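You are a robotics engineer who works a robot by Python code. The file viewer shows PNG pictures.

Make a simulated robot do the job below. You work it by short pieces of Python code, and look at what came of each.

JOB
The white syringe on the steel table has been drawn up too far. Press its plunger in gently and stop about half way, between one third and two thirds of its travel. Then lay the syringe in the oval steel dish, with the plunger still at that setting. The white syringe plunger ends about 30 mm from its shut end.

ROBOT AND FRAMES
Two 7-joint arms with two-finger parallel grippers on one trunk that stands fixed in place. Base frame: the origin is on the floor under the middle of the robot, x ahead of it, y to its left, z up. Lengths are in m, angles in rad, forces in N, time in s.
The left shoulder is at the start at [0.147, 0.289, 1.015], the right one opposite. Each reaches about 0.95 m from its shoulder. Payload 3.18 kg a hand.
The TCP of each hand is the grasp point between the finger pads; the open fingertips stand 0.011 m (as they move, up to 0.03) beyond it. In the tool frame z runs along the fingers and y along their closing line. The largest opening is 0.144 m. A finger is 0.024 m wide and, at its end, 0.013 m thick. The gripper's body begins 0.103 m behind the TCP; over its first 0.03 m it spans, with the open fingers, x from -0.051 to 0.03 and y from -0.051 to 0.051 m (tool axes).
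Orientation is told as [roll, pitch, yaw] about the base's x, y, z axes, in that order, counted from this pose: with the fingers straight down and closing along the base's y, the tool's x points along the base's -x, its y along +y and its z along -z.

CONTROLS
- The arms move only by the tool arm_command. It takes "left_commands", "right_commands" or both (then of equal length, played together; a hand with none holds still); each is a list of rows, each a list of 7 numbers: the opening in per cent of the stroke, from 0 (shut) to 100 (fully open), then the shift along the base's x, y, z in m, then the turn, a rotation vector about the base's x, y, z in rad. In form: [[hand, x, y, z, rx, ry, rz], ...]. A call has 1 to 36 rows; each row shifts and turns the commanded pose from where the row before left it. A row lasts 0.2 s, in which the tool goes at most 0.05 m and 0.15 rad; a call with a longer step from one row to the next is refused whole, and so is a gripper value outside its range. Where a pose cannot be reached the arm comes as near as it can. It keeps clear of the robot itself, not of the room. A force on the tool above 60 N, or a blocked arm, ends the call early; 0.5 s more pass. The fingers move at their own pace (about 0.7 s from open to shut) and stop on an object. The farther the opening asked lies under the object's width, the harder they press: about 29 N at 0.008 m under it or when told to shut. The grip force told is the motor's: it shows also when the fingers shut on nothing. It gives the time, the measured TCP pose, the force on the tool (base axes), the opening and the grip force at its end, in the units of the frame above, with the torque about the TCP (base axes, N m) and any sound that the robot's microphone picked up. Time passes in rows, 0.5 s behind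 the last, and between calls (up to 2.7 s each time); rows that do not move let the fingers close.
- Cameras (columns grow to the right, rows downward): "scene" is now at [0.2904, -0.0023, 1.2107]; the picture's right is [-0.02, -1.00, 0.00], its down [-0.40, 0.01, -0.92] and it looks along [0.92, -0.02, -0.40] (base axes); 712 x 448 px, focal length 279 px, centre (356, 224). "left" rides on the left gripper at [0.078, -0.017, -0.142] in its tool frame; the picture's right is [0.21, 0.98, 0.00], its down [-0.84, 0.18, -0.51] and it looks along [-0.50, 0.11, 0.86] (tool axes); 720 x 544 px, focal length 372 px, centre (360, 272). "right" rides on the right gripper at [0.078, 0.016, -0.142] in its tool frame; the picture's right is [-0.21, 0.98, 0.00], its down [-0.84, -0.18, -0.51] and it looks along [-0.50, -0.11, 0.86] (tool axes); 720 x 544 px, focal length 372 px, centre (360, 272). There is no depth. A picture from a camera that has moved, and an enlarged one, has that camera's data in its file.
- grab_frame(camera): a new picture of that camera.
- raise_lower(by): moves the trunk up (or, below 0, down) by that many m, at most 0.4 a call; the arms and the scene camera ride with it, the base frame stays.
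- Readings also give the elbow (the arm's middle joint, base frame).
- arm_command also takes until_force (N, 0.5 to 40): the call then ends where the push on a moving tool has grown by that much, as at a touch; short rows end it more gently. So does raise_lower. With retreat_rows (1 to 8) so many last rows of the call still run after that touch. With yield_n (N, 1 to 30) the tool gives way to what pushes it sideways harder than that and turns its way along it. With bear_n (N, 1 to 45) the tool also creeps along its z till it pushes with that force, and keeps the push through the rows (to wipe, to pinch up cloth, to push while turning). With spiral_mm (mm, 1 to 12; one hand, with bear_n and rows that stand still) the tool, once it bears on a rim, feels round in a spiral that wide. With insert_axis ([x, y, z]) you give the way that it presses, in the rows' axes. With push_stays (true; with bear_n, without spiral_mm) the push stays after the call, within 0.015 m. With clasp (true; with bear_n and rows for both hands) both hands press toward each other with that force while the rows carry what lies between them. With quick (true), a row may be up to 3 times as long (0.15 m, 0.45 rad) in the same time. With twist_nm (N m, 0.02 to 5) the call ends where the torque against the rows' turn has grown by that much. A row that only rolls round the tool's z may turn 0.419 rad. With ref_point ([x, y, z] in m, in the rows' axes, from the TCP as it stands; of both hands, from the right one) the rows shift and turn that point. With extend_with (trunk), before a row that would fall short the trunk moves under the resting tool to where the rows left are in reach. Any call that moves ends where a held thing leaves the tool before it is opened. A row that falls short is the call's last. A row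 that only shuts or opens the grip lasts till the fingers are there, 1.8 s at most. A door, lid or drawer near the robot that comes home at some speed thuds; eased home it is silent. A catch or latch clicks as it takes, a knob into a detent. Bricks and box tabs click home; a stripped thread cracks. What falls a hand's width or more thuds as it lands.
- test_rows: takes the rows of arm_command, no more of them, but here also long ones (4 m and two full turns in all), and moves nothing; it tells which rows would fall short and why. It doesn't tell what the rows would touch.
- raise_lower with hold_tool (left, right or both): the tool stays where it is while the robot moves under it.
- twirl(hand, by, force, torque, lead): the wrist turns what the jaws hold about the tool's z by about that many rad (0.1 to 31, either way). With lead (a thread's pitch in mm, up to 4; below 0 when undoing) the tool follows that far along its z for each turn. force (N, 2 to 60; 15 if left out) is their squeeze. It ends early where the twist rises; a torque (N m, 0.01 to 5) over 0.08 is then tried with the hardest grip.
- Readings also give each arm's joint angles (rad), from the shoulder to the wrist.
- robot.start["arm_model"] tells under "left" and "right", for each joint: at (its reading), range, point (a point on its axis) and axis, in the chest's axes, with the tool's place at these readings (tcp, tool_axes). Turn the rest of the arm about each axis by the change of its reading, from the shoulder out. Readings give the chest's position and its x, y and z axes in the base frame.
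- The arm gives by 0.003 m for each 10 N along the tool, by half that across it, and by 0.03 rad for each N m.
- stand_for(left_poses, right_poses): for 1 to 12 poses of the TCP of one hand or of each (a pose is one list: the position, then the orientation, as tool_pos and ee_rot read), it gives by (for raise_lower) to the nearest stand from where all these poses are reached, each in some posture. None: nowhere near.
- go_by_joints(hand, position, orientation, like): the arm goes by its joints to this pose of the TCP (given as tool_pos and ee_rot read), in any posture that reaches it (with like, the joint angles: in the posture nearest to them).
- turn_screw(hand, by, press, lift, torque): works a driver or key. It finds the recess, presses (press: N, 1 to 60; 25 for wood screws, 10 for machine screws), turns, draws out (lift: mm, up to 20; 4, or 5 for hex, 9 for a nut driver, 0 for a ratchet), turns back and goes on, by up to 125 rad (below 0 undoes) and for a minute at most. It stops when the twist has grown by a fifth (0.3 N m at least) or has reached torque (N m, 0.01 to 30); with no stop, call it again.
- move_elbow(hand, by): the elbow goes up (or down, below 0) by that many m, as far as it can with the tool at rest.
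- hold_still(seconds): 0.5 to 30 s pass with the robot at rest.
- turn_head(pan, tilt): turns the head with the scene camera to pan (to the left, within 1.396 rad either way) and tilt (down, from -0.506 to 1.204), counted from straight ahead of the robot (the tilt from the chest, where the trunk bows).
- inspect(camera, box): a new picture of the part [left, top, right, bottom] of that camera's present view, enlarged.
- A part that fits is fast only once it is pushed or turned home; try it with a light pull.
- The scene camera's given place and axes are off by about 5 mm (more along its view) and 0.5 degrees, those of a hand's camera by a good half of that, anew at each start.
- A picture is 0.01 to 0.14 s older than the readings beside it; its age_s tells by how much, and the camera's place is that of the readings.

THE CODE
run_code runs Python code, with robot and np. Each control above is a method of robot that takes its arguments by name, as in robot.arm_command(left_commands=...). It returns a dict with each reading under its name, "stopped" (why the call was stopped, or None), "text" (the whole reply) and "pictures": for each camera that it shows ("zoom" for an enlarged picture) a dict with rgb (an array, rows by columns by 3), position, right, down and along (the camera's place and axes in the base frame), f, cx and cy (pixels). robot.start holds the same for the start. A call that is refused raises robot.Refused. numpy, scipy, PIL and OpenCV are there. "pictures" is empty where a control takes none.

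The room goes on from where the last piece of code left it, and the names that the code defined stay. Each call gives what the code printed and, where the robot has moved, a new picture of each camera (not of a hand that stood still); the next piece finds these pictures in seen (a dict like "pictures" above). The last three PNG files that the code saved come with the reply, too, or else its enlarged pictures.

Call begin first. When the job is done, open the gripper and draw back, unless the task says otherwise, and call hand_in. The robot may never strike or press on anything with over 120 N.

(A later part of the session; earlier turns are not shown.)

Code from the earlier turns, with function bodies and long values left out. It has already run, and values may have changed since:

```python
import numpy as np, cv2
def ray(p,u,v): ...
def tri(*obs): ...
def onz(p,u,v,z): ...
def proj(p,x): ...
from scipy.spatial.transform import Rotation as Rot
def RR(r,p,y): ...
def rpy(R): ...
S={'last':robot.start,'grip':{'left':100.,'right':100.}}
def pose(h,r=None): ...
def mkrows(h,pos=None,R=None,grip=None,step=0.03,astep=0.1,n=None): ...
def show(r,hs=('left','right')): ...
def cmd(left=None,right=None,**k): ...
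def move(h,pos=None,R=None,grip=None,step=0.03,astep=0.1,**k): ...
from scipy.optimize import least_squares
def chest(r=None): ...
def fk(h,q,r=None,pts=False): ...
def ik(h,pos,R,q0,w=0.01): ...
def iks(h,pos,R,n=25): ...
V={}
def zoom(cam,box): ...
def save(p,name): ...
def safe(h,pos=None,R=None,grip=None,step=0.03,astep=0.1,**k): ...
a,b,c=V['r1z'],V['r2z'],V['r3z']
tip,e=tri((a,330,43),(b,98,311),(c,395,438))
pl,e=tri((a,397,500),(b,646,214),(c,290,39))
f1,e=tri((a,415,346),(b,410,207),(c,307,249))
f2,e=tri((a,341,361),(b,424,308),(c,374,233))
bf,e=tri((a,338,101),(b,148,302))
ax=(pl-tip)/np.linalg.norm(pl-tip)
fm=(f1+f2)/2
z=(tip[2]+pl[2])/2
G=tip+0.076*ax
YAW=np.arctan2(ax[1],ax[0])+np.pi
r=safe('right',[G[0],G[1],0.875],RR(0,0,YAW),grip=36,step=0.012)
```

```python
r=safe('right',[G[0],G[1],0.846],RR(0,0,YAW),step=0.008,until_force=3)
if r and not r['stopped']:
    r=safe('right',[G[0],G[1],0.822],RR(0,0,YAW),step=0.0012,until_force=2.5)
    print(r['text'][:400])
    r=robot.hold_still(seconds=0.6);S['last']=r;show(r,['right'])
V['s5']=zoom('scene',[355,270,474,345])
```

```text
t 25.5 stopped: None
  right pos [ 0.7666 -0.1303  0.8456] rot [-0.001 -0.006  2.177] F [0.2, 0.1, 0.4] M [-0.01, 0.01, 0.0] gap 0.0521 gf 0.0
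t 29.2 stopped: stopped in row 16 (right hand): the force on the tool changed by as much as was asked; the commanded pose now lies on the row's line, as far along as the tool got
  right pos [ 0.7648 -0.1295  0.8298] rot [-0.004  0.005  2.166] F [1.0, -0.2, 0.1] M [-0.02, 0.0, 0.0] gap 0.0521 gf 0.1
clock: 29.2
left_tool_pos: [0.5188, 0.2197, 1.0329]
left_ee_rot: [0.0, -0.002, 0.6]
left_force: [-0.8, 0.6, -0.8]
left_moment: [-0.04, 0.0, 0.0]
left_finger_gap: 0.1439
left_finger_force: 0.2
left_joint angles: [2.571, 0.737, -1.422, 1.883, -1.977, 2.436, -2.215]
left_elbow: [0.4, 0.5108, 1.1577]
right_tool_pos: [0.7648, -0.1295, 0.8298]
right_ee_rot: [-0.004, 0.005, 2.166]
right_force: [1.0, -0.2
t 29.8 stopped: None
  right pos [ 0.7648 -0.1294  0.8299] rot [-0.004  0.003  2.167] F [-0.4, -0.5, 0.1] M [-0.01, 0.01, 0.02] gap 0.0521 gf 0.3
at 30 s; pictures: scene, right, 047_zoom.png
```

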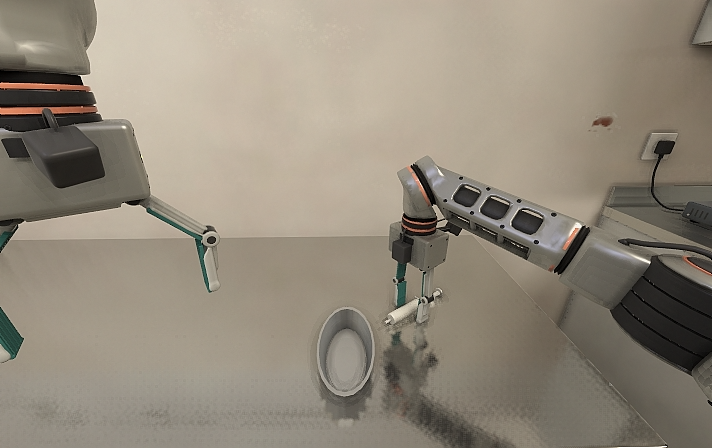

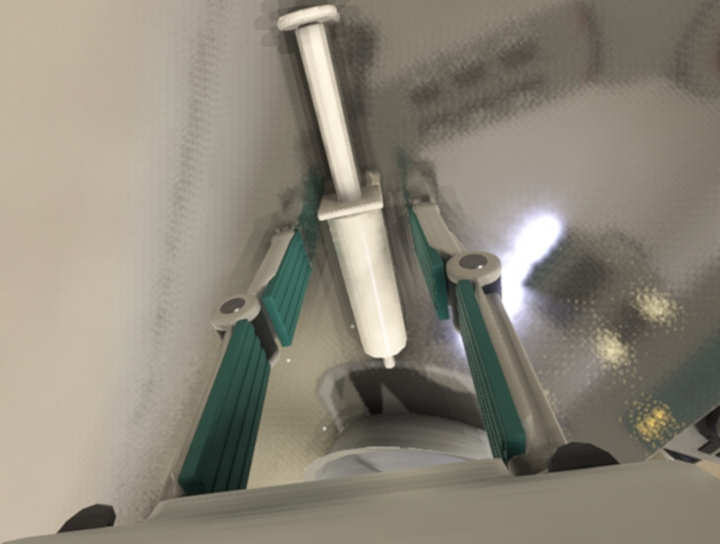

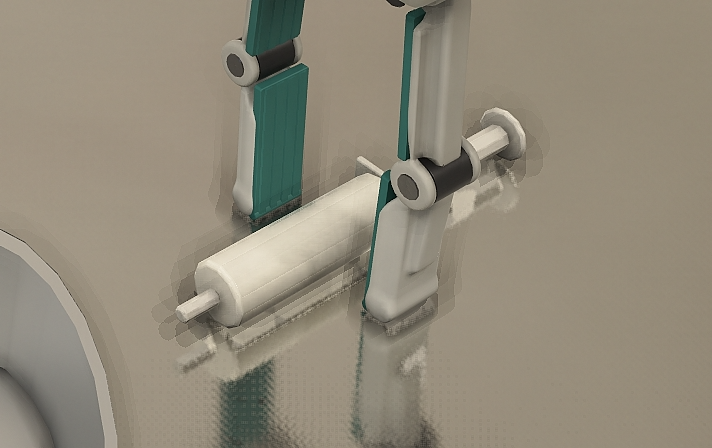

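```python
rows=[[36,0,0,0.002,0,0,0]]+[[g,0,0,0,0,0,0] for g in (32,28,25,22,19,16,13,10,10,10)]
r=cmd(right=rows)
V['s6']=zoom('scene',[355,270,474,345])
```

```text
t 32.3 stopped: None
  right pos [ 0.7664 -0.1301  0.8316] rot [-0.006  0.003  2.167] F [-0.3, 0.3, 0.1] M [-0.02, -0.03, 0.01] gap 0.0241 gf 27.2
at 32 s; pictures: scene, right, 050_zoom.png
```

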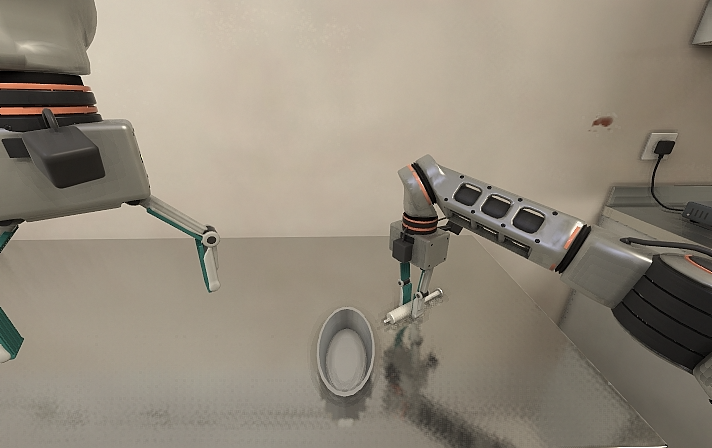

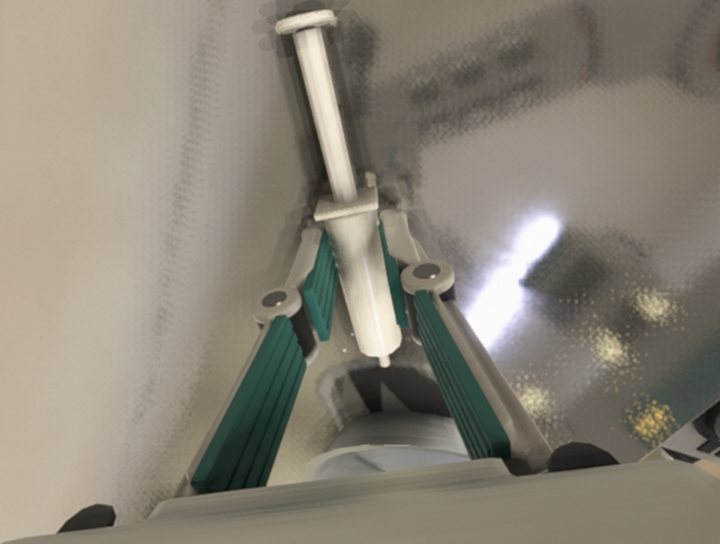

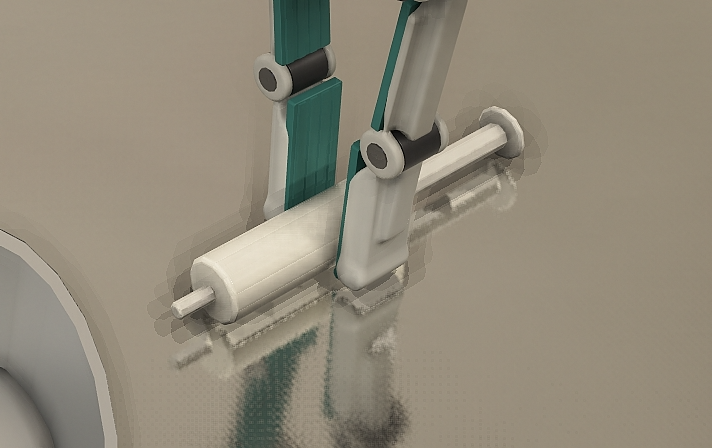

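```python
V['r5']=seen['right']
p,R=pose('right')
r=safe('right',[p[0],p[1],0.93],None,step=0.012)
def Rzx(z,x):
    z=np.array(z,float);z/=np.linalg.norm(z);x=np.array(x,float);x=x-z*(x@z);x/=np.linalg.norm(x)
    return np.c_[x,np.cross(z,x),z]
ql=np.array(S['last']['left_joint angles']);qr=np.array(S['last']['right_joint angles'])
for yaw in (-1.57,-1.2):
  u=-np.array([np.cos(yaw),np.sin(yaw),0])
  P=np.array([0.62,0.03,0.96])
  print('right',yaw,ik('right',P,RR(0,0,yaw),qr-np.r_[0,0,0,0,0,0,1.8]))
  for xs,nm in (([0,0,1],'cam up'),([-1,0,0],'cam -x'),([1,0,0],'cam +x')):
    Rl=Rzx(-u,xs);Pl=P+u*0.12+[0,0,-0.018]
    q,e=ik('left',Pl,Rl,ql);print(yaw,nm,'near',q,round(e,3),fk('left',q,pts=True)[2][3])
    print('     ',robot.test_rows(left_commands=[[0]+list(Pl-pose('left')[0])+list(Rot.from_matrix(Rl@pose('left')[1].T).as_rotvec())])['text'])
```

```text
t 34.6 stopped: None
  right pos [ 0.7655 -0.1296  0.9296] rot [-0.004  0.003  2.167] F [-0.6, -0.8, -0.6] M [-0.02, 0.0, 0.0] gap 0.0241 gf 27.3
right -1.57 (array([ 2.3127,  0.0324, -1.3542,  1.2631, -2.2733,  2.3572, -1.168 ]), np.float64(1.3596657367240838e-05))
-1.57 cam up near [ 1.549   1.0292 -1.0922  1.7762 -0.5904  1.0497 -1.7529] 0.0 [0.3388 0.587  0.9234]
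      every row is in reach
-1.57 cam -x near [ 1.0545  0.541  -0.1798  1.7766 -1.5213  1.5632 -2.9523] 0.0 [0.3414 0.4719 0.7647]
      every row is in reach
-1.57 cam +x near [ 2.0254  1.0692 -1.7216  1.7761 -0.1769  1.0165 -0.5034] 0.0 [0.3495 0.5937 1.0025]
      every row is in reach
right -1.2 (array([ 2.3364,  0.0372, -1.39  ,  1.2632, -2.2099,  2.3118, -1.512 ]), np.float64(2.348207148120133e-05))
-1.2 cam up near [ 0.8157 -0.019   0.2933  2.2589 -2.3556  1.9652 -1.229 ] 0.0 [0.2916 0.2913 0.6792]
      every row is in reach
-1.2 cam -x near [ 0.7501  0.2894  0.1232  2.2592 -2.0241  1.5123 -2.5709] 0.0 [0.2662 0.3968 0.6865]
      every row is in reach
-1.2 cam +x near [ 1.892   1.303  -1.6171  2.2588  0.2668  0.3085 -0.6081] 0.0 [0.272  0.6321 0.9919]
      every row is in reach
at 35 s; pictures: scene, right
```

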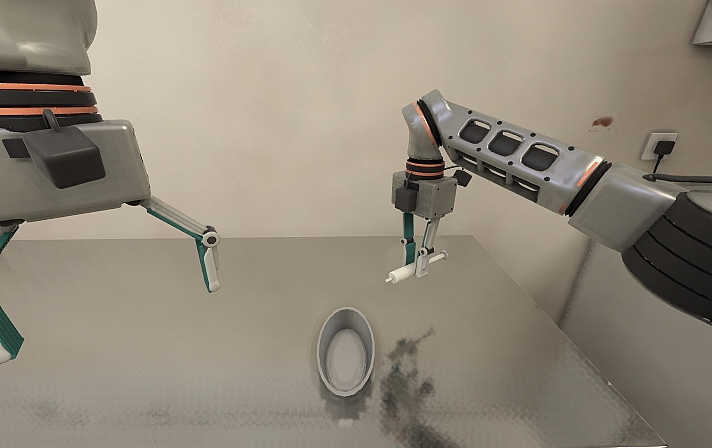

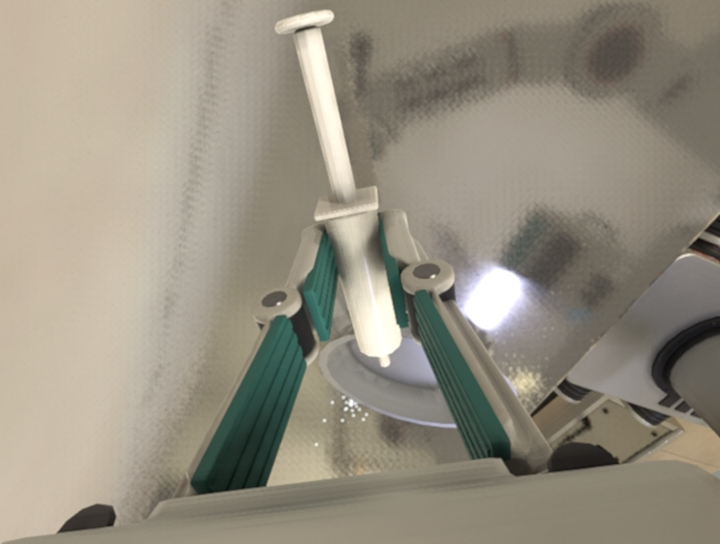

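```python
tl=0.4
U=np.array([0,np.cos(tl),np.sin(tl)]);ZR=np.array([0,np.sin(tl),-np.cos(tl)])
RRp=Rzx(ZR,U);PR=np.array([0.62,0.06,0.95])
RLp=Rzx(-U,[0,0,1]);PL=PR+0.018*ZR+U*(0.09+0.03+0.08)
print(PL,ik('left',PL,RLp,ql),ik('right',PR,RRp,qr-np.r_[0,0,0,0,0,0,1.8]))
r=safe('left',PL+[0,0.03,0.02],RLp,grip=0,astep=0.09)
if r: print(r['left_joint angles'],r['left_elbow'])
```

```text
[0.62   0.2512 1.0113] (array([ 2.0209,  1.1564, -1.2562,  1.6601, -0.9703,  1.477 , -1.5252]), np.float64(0.00011593901883020373)) (array([ 2.0325,  0.1445, -1.0492,  1.4785, -2.2666,  2.0918, -0.9471]), np.float64(4.837867567992124e-05))
t 38.6 stopped: None
  left pos [0.622  0.2817 1.0291] rot [0.011 1.165 1.581] F [-0.4, 0.0, -0.7] M [-0.02, 0.02, 0.0] gap 0.0001 gf 23.4
[1.784, 1.105, -0.86, 1.585, -1.196, 1.702, -1.501] [0.3277, 0.6025, 0.9828]
at 39 s; pictures: scene, left
```

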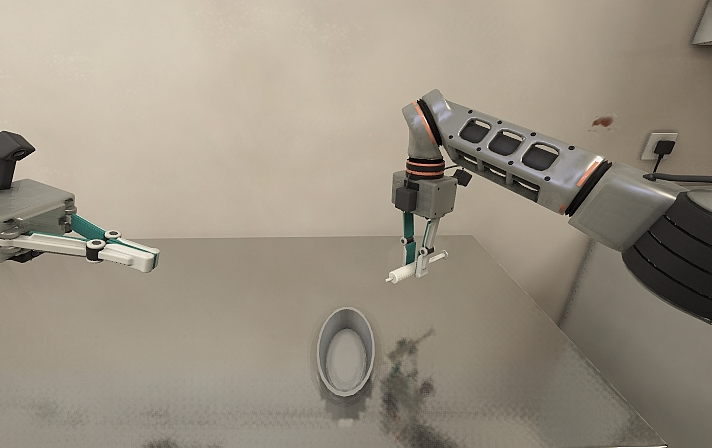

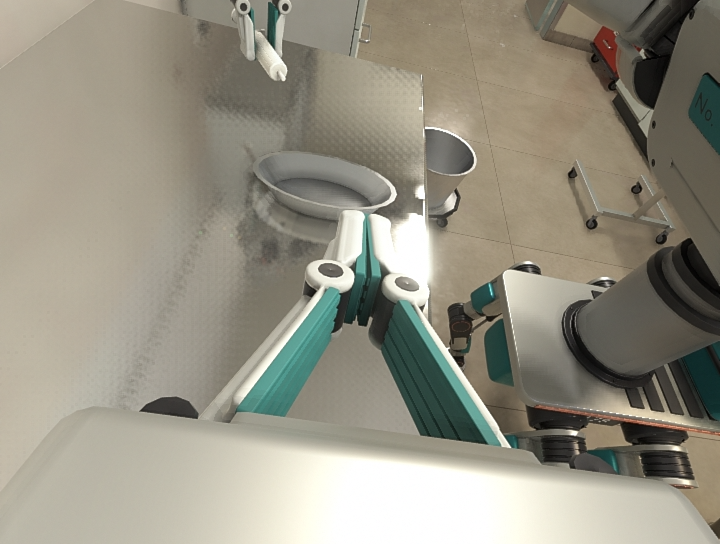

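```python
V['l_dish2']=seen['left']
r=safe('right',[0.67,-0.08,0.95],RR(0,0,-1.5708),astep=0.09)
if r:
    print(r['right_joint angles'])
    r=safe('right',PR,RRp,step=0.015,astep=0.05)
if r:
    print(r['right_joint angles'])
    V['s7']=zoom('scene',[180,170,420,321])
    V['l7']=zoom('left',[240,60,480,241])
```

```text
t 45.0 stopped: None
  right pos [ 0.671  -0.0817  0.9492] rot [ 0.006  0.    -1.574] F [-0.2, -0.3, 0.3] M [0.05, -0.02, 0.02] gap 0.0241 gf 27.4
[2.416, 0.272, -1.587, 1.319, -2.005, 2.142, -1.241]
t 47.8 stopped: None
  right pos [0.6167 0.0605 0.9513] rot [-0.008  0.397 -1.569] F [-0.1, 0.1, -1.0] M [0.0, 0.01, -0.01] gap 0.0241 gf 27.6
[2.173, 0.201, -1.255, 1.468, -1.97, 1.862, -0.848]
at 48 s; pictures: scene, right, 068_zoom.png, 069_zoom.png
```

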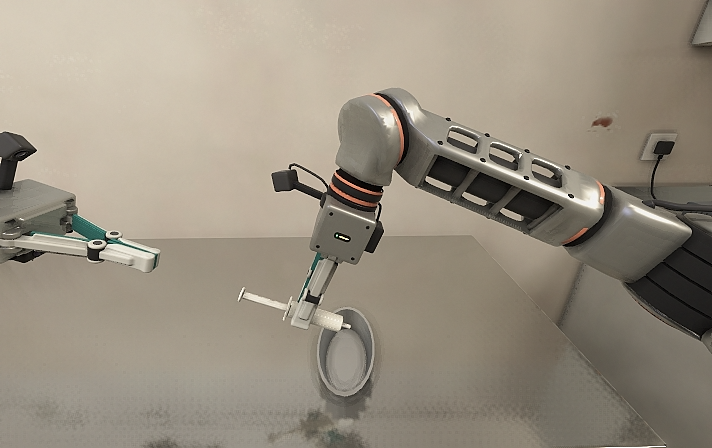

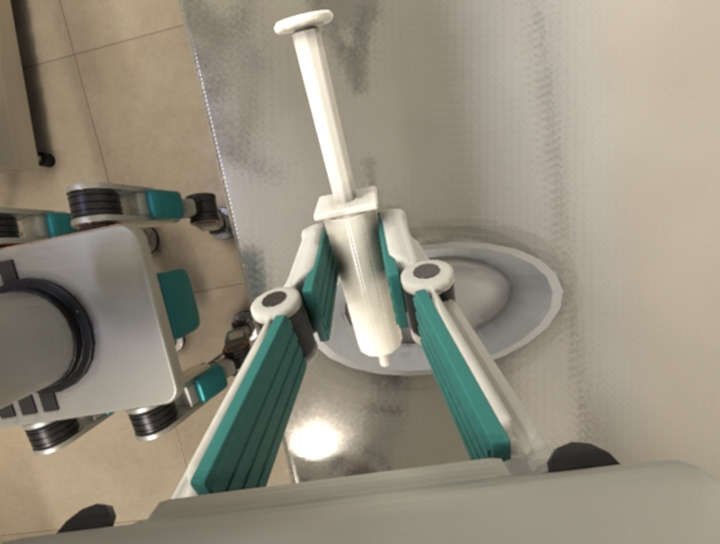

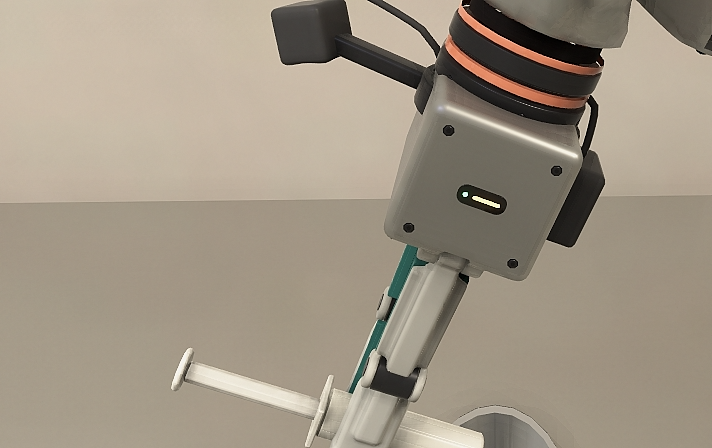

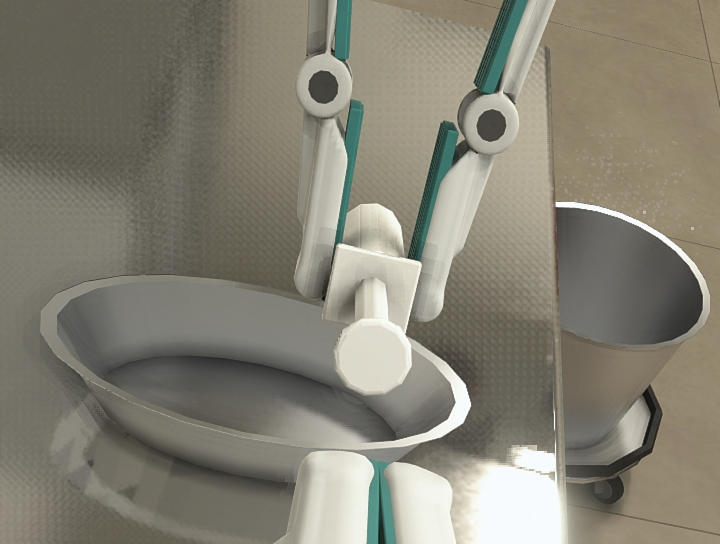

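```python
V['r7']=seen['right']
pb,e=tri((V['s7'],180,370),(V['l7'],373,356),(V['r7'],303,20));print('plate',pb,e)
p,R=pose('right');print('in tool',R.T@(pb-p))
def ontoolz(pic,u,v,zt,r=None):
    p,R=pose('right',r);o,d=ray(pic,u,v);o=R.T@(o-p);d=R.T@d
    return o+d*(zt-o[2])/d[2]
for zt in (0.016,0.018,0.02): print(zt,ontoolz(V['r7'],303,20,zt),ontoolz(V['r7'],343,198,zt),ontoolz(V['r7'],385,362,zt))
PB=p+R@np.array([0.0905,0.0,0.018]);print(PB)
Ua=R[:,0]
RLp=Rzx(-Ua,[0,0,1])
r=safe('left',PB+Ua*(0.03+0.02),RLp,step=0.012)
if r:
    V['s8']=zoom('scene',[170,240,360,360])
    V['l8']=zoom('left',[250,110,470,276])
    V['r8']=zoom('right',[170,0,490,242])
```

```text
plate [0.6155 0.1521 0.9668] [0.0034323027171541203, 0.0030728543094829517, 0.0017195881864663274]
in tool [ 0.0904 -0.0008  0.0211]
0.016 [0.0916 0.0003 0.016 ] [ 0.0254 -0.001   0.016 ] [-0.0749  0.0001  0.016 ]
0.018 [0.0918 0.     0.018 ] [ 0.0247 -0.0012  0.018 ] [-0.0769 -0.0001  0.018 ]
0.02 [ 0.092  -0.0002  0.02  ] [ 0.024  -0.0014  0.02  ] [-0.0788 -0.0003  0.02  ]
[0.6164 0.1509 0.9697]
t 49.8 stopped: None
  left pos [0.614  0.1968 0.9917] rot [-0.008  1.176  1.564] F [0.5, -0.3, -0.9] M [0.01, 0.02, -0.02] gap 0.0001 gf 23.1
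at 50 s; pictures: scene, left, 073_zoom.png, 074_zoom.png, 075_zoom.png
```

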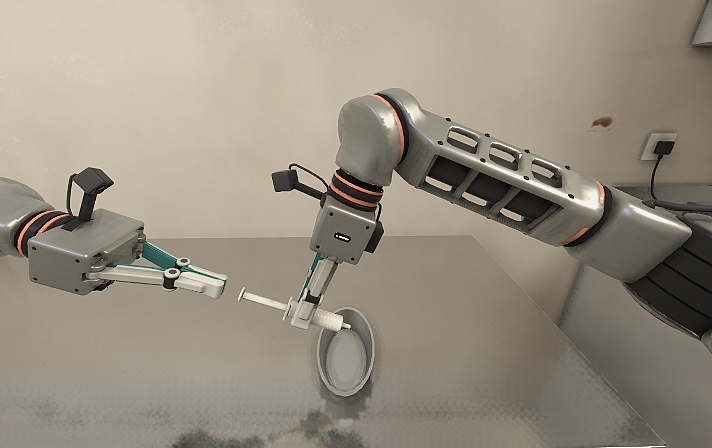

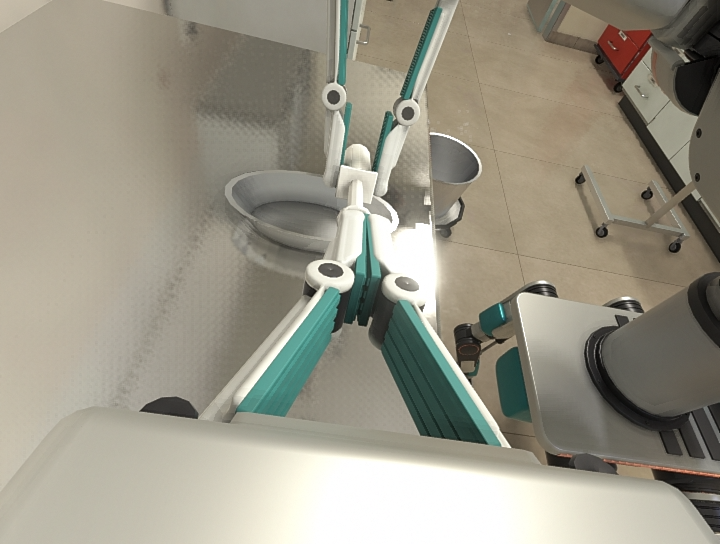

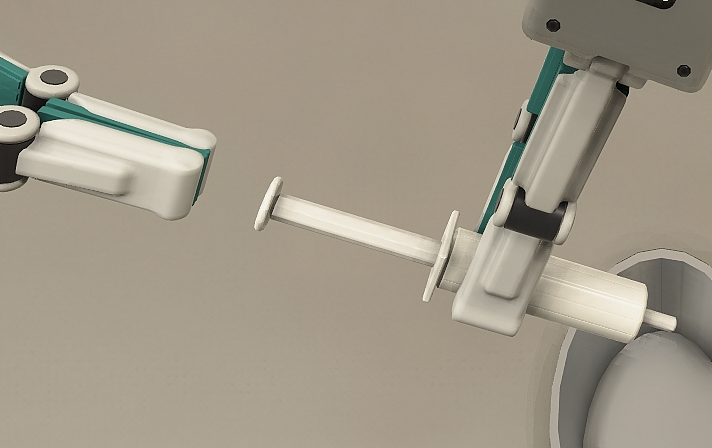

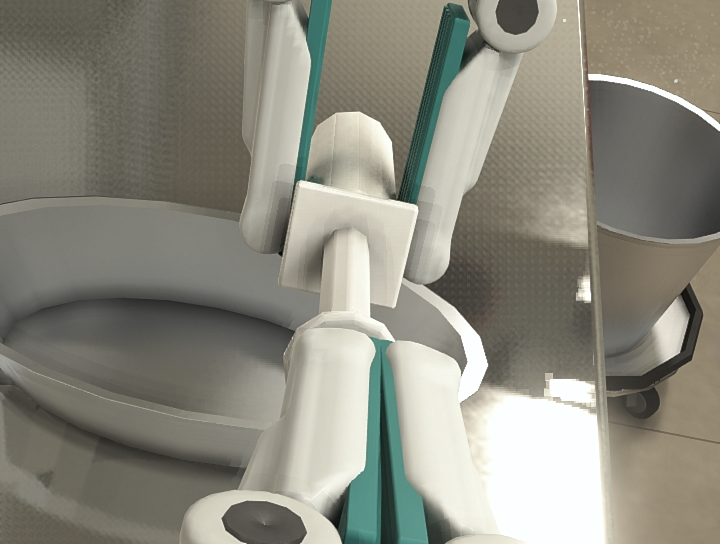

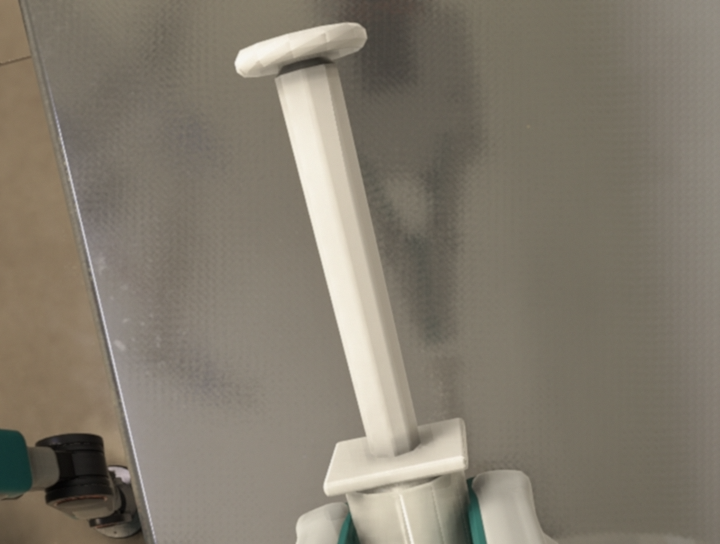

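```python
pl_,Rl=pose('left')
top_plate,e=tri((V['s8'],279,178),(V['l8'],343,313));print(top_plate,e,Rl.T@(top_plate-pl_))
top_seam,e=tri((V['s8'],209,152),(V['l8'],381,340));print(top_seam,e,Rl.T@(top_seam-pl_))
c_pl,e=tri((V['s8'],267,203),(V['r8'],300,46));print('c',c_pl,e,Rl.T@(c_pl-pl_))
print(pose('right'), S['last']['right_force'])
```

```text
[0.6167 0.1456 0.975 ] [0.0014721666039136108, 0.0014721666039137233] [ 0.0043 -0.0026  0.0536]
[0.6118 0.1666 0.9906] [0.0016148094885726735, 0.0016148094885726043] [0.0106 0.0022 0.0283]
c [0.6159 0.154  0.9634] [0.001306548142228843, 0.0013065481422288067] [-0.0097 -0.0018  0.0504]
(array([0.6169, 0.0605, 0.9511]), array([[-0.0017,  1.    , -0.0087],
       [ 0.9222,  0.0049,  0.3866],
       [ 0.3867, -0.0074, -0.9222]])) [-1.0, -1.1, 0.3]
at 50 s; pictures: none, as the robot has not moved
```

```python
tgt=pl_+Rl@np.array([-0.005,-0.0045,0.014])
r=safe('left',tgt,RLp,step=0.003)
r=robot.hold_still(seconds=0.8);S['last']=r;show(r)
V['s9']=zoom('scene',[190,250,360,357])
V['l9']=zoom('left',[250,110,470,276])
V['r9']=zoom('right',[170,0,490,242])
```

```text
t 51.4 stopped: None
  left pos [0.6195 0.1862 0.98  ] rot [-0.008  1.176  1.564] F [0.6, -0.5, -0.3] M [0.02, 0.01, -0.03] gap 0.0001 gf 23.5
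t 52.2 stopped: None
  left pos [0.6195 0.1862 0.9802] rot [-0.01   1.176  1.564] F [-0.3, -0.1, 0.0] M [0.02, 0.02, 0.0] gap 0.0001 gf 22.8
  right pos [0.6169 0.0604 0.951 ] rot [-0.01   0.397 -1.569] F [0.2, -0.1, -0.1] M [0.02, -0.01, -0.01] gap 0.0236 gf 27.0
at 52 s; pictures: scene, left, 080_zoom.png, 081_zoom.png, 082_zoom.png
```

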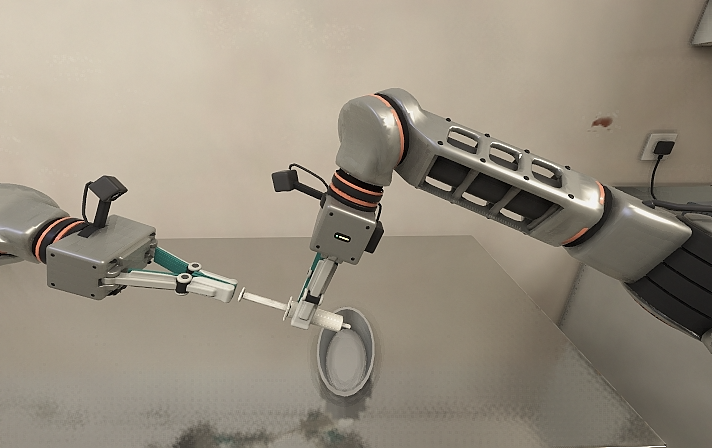

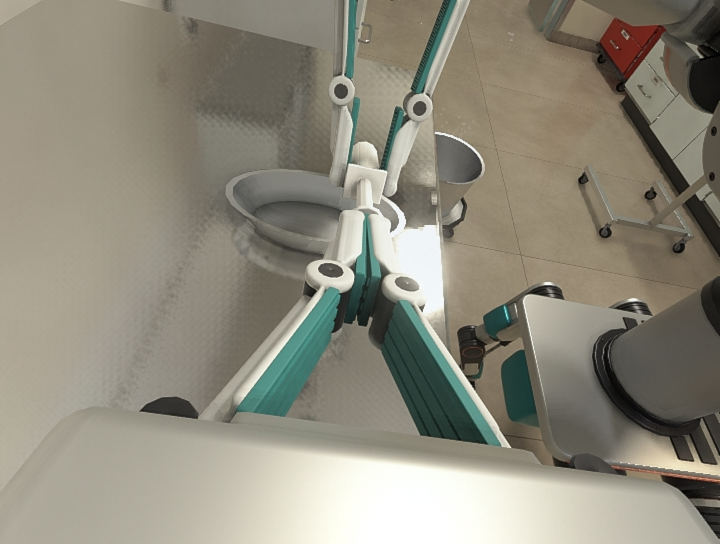

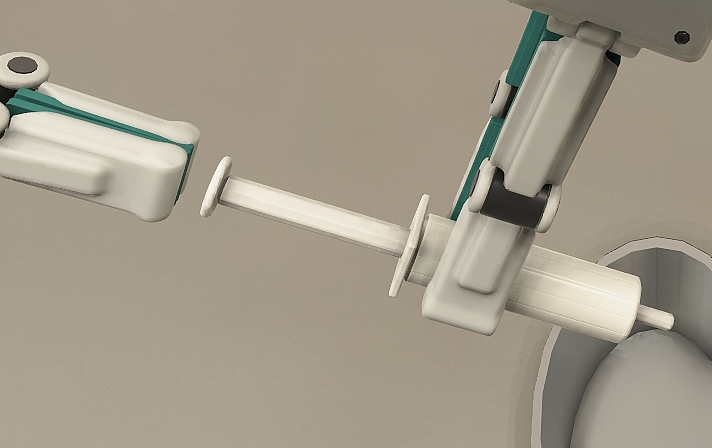

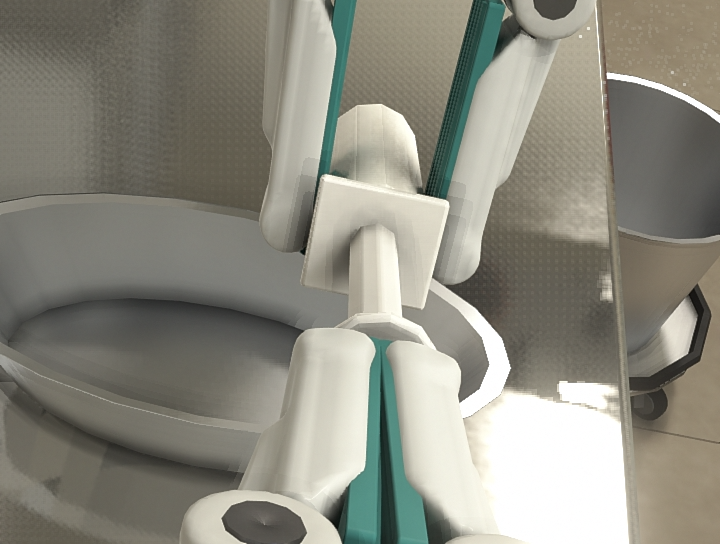

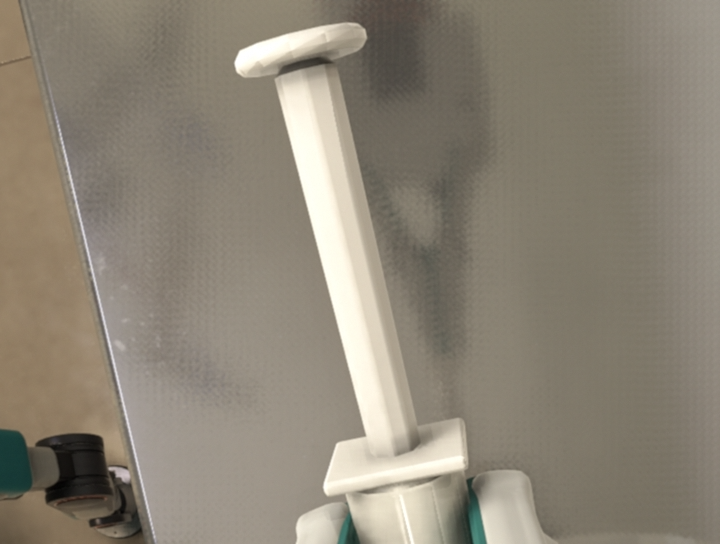

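```python
P_start=pose('left')[0].copy()
Uax=Ua+0.015*np.array([0,-np.sin(tl),np.cos(tl)])*0;Uax/=np.linalg.norm(Uax)
def push(d,step=0.001,uf=14):
    n=int(round(abs(d)/step));v=-Uax*d/n
    r=cmd(left=[[0,*map(float,v),0,0,0]]*n+[[0]*7]*3,until_force=uf)
    show(r,['right']);print('advance',(P_start-pose('left')[0])@Uax,'F axial L',np.array(r['left_force'])@Uax,'R',np.array(r['right_force'])@Uax)
    return r
r=push(0.020)
V['s10']=zoom('scene',[190,250,360,357])
V['r10']=zoom('right',[170,0,490,242])
```

```text
t 57.0 stopped: None
  left pos [0.6208 0.1677 0.9721] rot [-0.008  1.176  1.564] F [-0.5, 0.6, 0.0] M [0.01, 0.01, -0.03] gap 0.0001 gf 22.5
t 57.0 stopped: None
  right pos [0.6171 0.0607 0.9516] rot [-0.01   0.397 -1.571] F [1.5, -0.9, -0.8] M [0.03, -0.01, -0.02] gap 0.0236 gf 27.0
advance 0.020195183101606326 F axial L 0.5541624771416861 R -1.1418089071634037
at 57 s; pictures: scene, left, 085_zoom.png, 086_zoom.png
```

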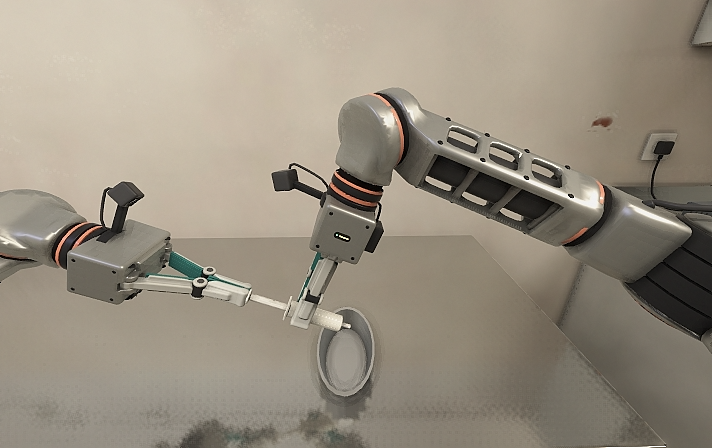

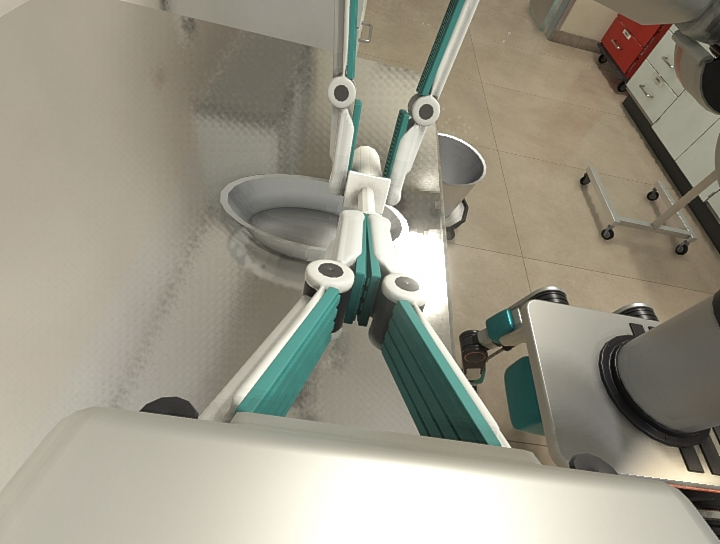

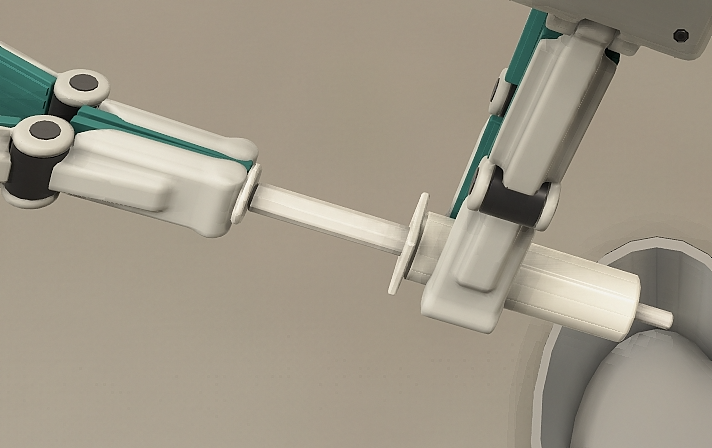

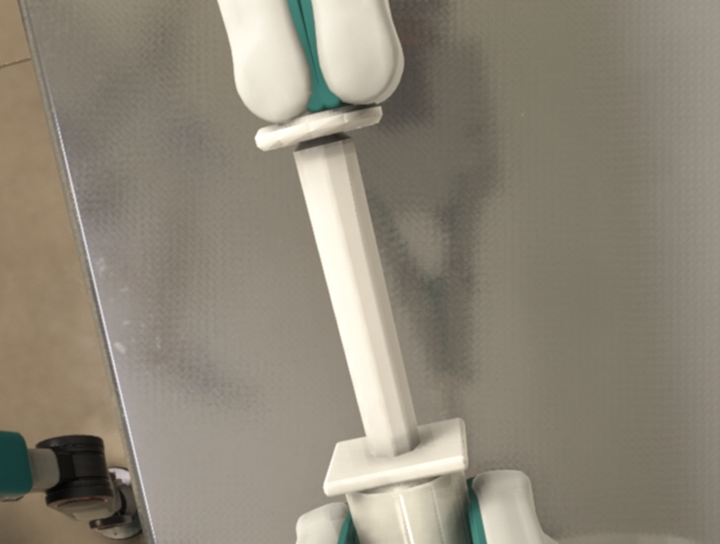

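```python
x0=ontoolz(V['r9'],301,49,0.019);x1=ontoolz(V['r10'],320,128,0.019);xf=ontoolz(V['r10'],392,450,0.019)
print(x0,x1,xf,'moved',x0[0]-x1[0])
moved=x0[0]-x1[0]
rem=0.031-moved;print('remaining',rem)
if 0.015<rem<0.024:
    r=push(rem)
V['s11']=zoom('scene',[190,250,360,357])
V['r11']=zoom('right',[170,0,490,242])
```

```text
[ 0.0909 -0.0003  0.019 ] [ 0.0802 -0.      0.019 ] [ 0.0233 -0.001   0.019 ] moved 0.010669940895426125
remaining 0.020330059104573875
t 61.8 stopped: None
  left pos [0.6215 0.1506 0.9635] rot [-0.01   1.176  1.564] F [0.0, 1.0, 1.5] M [-0.04, -0.03, -0.02] gap 0.0001 gf 22.1
t 61.8 stopped: None
  right pos [0.617  0.0608 0.9511] rot [-0.01   0.396 -1.569] F [1.1, -1.7, -2.5] M [-0.05, 0.07, 0.02] gap 0.0236 gf 27.5
advance 0.03929158587826434 F axial L 1.5022037312283996 R -2.5362359509825647
at 62 s; pictures: scene, left, 089_zoom.png, 090_zoom.png
```

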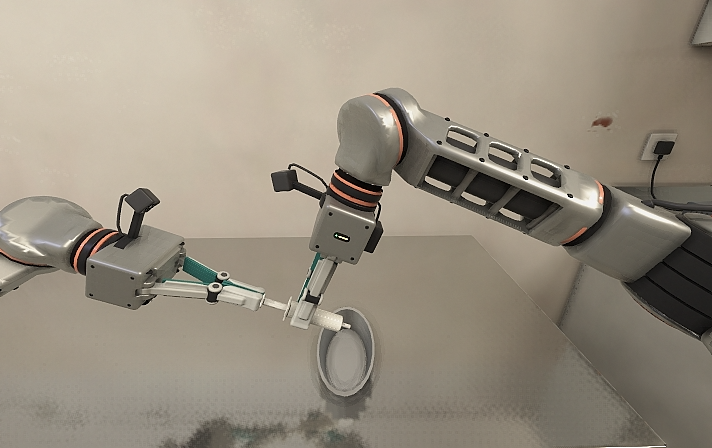

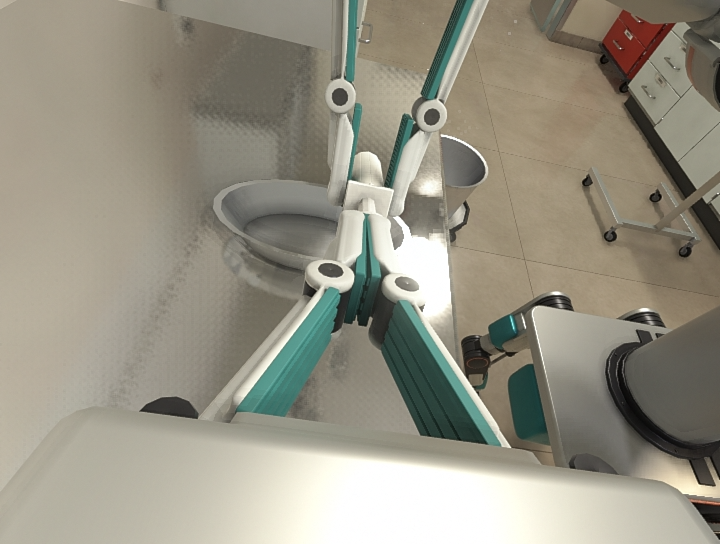

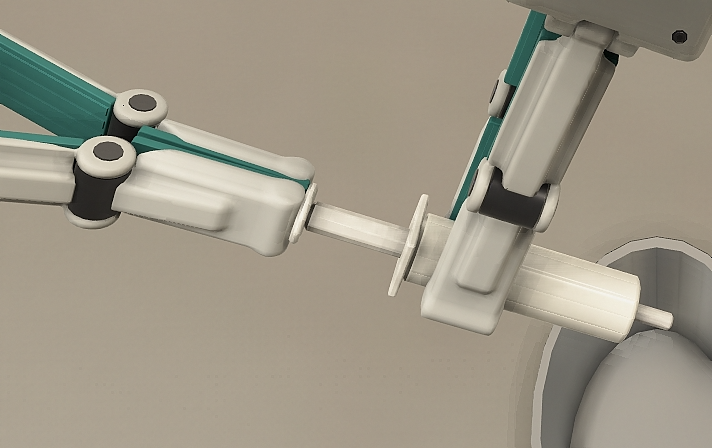

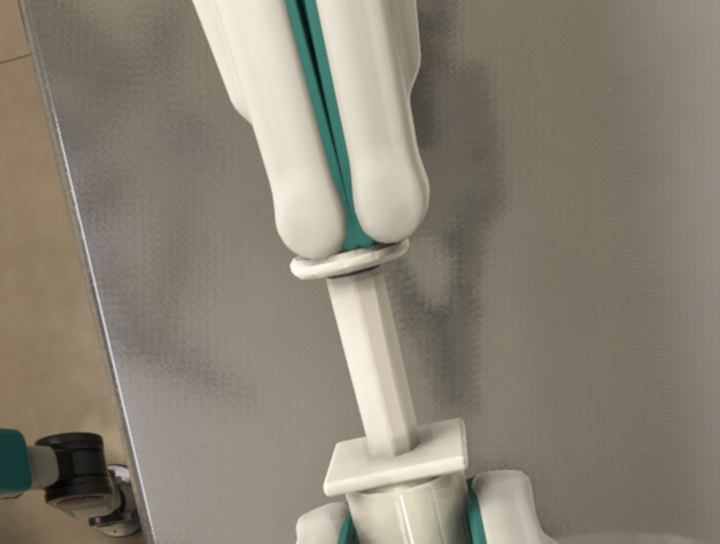

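```python
x2=ontoolz(V['r11'],350,259,0.019);print('moved',x0[0]-x2[0])
r=push(0.002)
p,_=pose('left')
r=safe('left',p+Uax*0.02,None,step=0.004)
p,_=pose('left')
r=safe('left',p+Uax*0.10+[0,0.03,0.0],None,step=0.02)
r=robot.hold_still(seconds=2);S['last']=r
V['s12']=zoom('scene',[190,250,360,357])
V['r12']=zoom('right',[170,0,490,242])
V['l12']=robot.grab_frame(camera='left')['pictures']['left']
```

```text
moved 0.02878589528562879
t 63.0 stopped: None
  left pos [0.621  0.1488 0.962 ] rot [-0.01   1.176  1.564] F [0.7, 1.9, 1.1] M [-0.03, -0.02, 0.01] gap 0.0001 gf 21.9
t 63.0 stopped: None
  right pos [0.6171 0.0607 0.9511] rot [-0.01   0.396 -1.569] F [-1.0, -1.4, -2.1] M [-0.08, 0.02, -0.03] gap 0.0236 gf 27.8
advance 0.04153074019278146 F axial L 2.176383988185987 R -2.1014286069481276
t 64.6 stopped: None
  left pos [0.6207 0.1665 0.9699] rot [-0.007  1.175  1.565] F [-0.1, 0.1, 0.0] M [0.01, -0.02, -0.03] gap 0.0001 gf 22.9
t 66.5 stopped: None
  left pos [0.6196 0.2885 1.0093] rot [0.008 1.176 1.58 ] F [0.5, 0.6, -0.2] M [0.0, 0.0, 0.04] gap 0.0001 gf 23.2
at 69 s; pictures: scene, left, 098_zoom.png, 099_zoom.png
```

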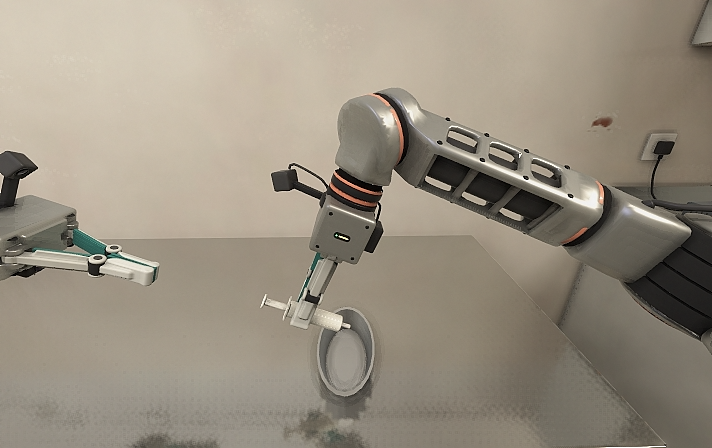

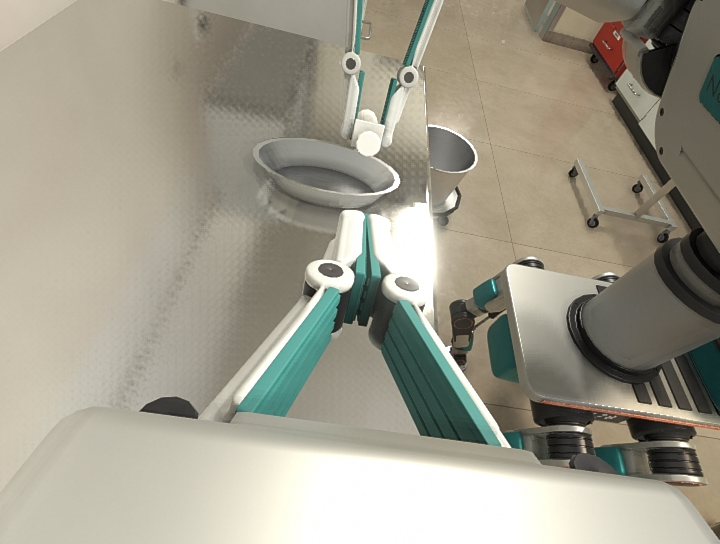

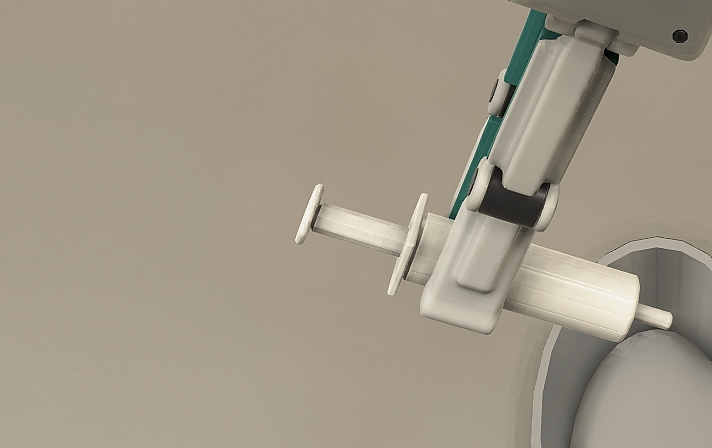

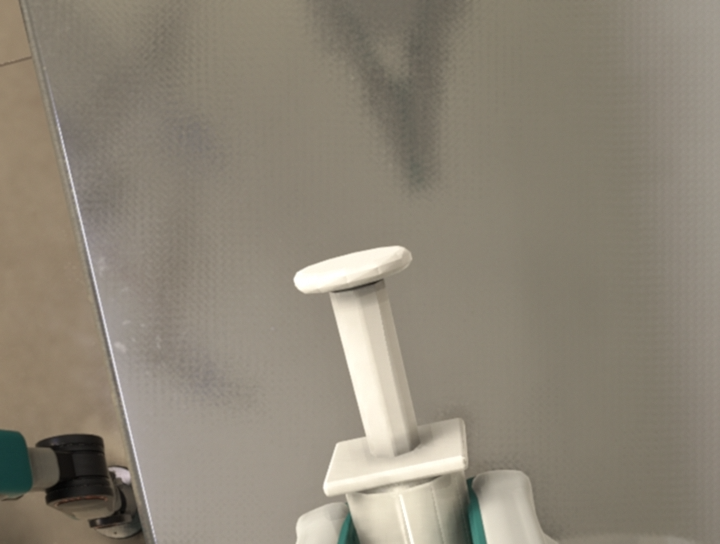

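```python
x3=ontoolz(V['r12'],353,269,0.019);print('moved',x0[0]-x3[0],'plate x',x3,'exposed',x3[0]-0.0015-xf[0])
rim={'s_dish':[(363,30),(355,421),(233,225),(485,215),(280,80),(445,75),(262,355),(455,350)],
'l1_dish':[(514,56),(472,44),(552,135),(548,200),(505,315),(420,445),(300,515),(252,525),(213,518),(185,490),(169,420),(185,325),(260,180),(350,90),(420,54)],
'l2':[(252,220),(265,195),(290,190),(360,210),(420,262),(437,310),(418,333),(350,325),(275,275)],
'l7':[(40,325),(60,290),(150,276),(300,295),(440,360),(471,405),(440,437),(340,452),(200,428),(90,380)],
'r7':[(562,295),(450,241),(385,375),(520,255),(500,357)]}
bot={'s_dish':[(363,126),(272,260),(450,255),(300,165),(425,165)],
'l1_dish':[(425,103),(478,170),(450,290),(370,395),(280,432),(232,405),(220,350),(255,235),(330,145)],
'l2':[(289,212),(310,199),(414,283),(395,296),(330,280)],
'l7':[(200,356),(300,372),(370,405),(130,362)]}
def fit(D,x0):
    def f(x):
        o=[]
        for k,pts in D.items():
            for u,v in pts:
                P=onz(V[k],u,v,x[2])[:2]-x[:2];c,s=np.cos(x[5]),np.sin(x[5])
                a_,b_=c*P[0]+s*P[1],-s*P[0]+c*P[1]
                g=np.hypot(a_/x[3],b_/x[4]);o.append((g-1)*g/np.hypot(a_/x[3]**2,b_/x[4]**2))
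        return o
    s=least_squares(f,x0);return s.x,np.std(s.fun)
print('rim',fit(rim,[0.65,0.007,0.835,0.095,0.05,0]))
print('floor',fit(bot,[0.65,0.007,0.805,0.07,0.035,0]))
```

```text
moved 0.031927066434091836 plate x [0.0589 0.0001 0.019 ] exposed 0.03416657065323675
rim (array([ 0.6499,  0.0055,  0.8356,  0.0929,  0.0486, -0.0197]), np.float64(0.0021904181104984047))
floor (array([0.6502, 0.0055, 0.8028, 0.0666, 0.0364, 0.011 ]), np.float64(0.0019036449571601813))
at 69 s; pictures: none, as the robot has not moved
```

```python
r=safe('right',[0.645,0.0055,0.93],RR(0,0,0),step=0.015,astep=0.07)
if r:
    print(r['right_joint angles'])
    V['r13']=robot.grab_frame(camera='right')['pictures']['right']
    r=safe('right',[0.645,0.0055,0.875],RR(0,0,0),step=0.008)
if r:
    V['r14']=robot.grab_frame(camera='right')['pictures']['right']
    V['s14']=zoom('scene',[265,300,425,402])
    V['l14']=zoom('left',[230,90,430,241])
    V['r14z']=zoom('right',[130,30,590,378])
```

```text
t 73.7 stopped: None
  right pos [0.6464 0.0045 0.9312] rot [ 0.001 -0.001 -0.003] F [0.9, 0.1, -1.3] M [0.03, -0.04, -0.02] gap 0.0236 gf 27.1
[2.44, 0.093, -1.642, 1.262, -1.88, 2.021, -2.642]
t 75.7 stopped: None
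  right pos [0.6449 0.0061 0.8753] rot [ 0.001 -0.001 -0.003] F [-0.4, -0.2, -0.2] M [-0.02, 0.01, -0.01] gap 0.0236 gf 27.3
at 76 s; pictures: scene, right, 108_zoom.png, 109_zoom.png, 110_zoom.png
```

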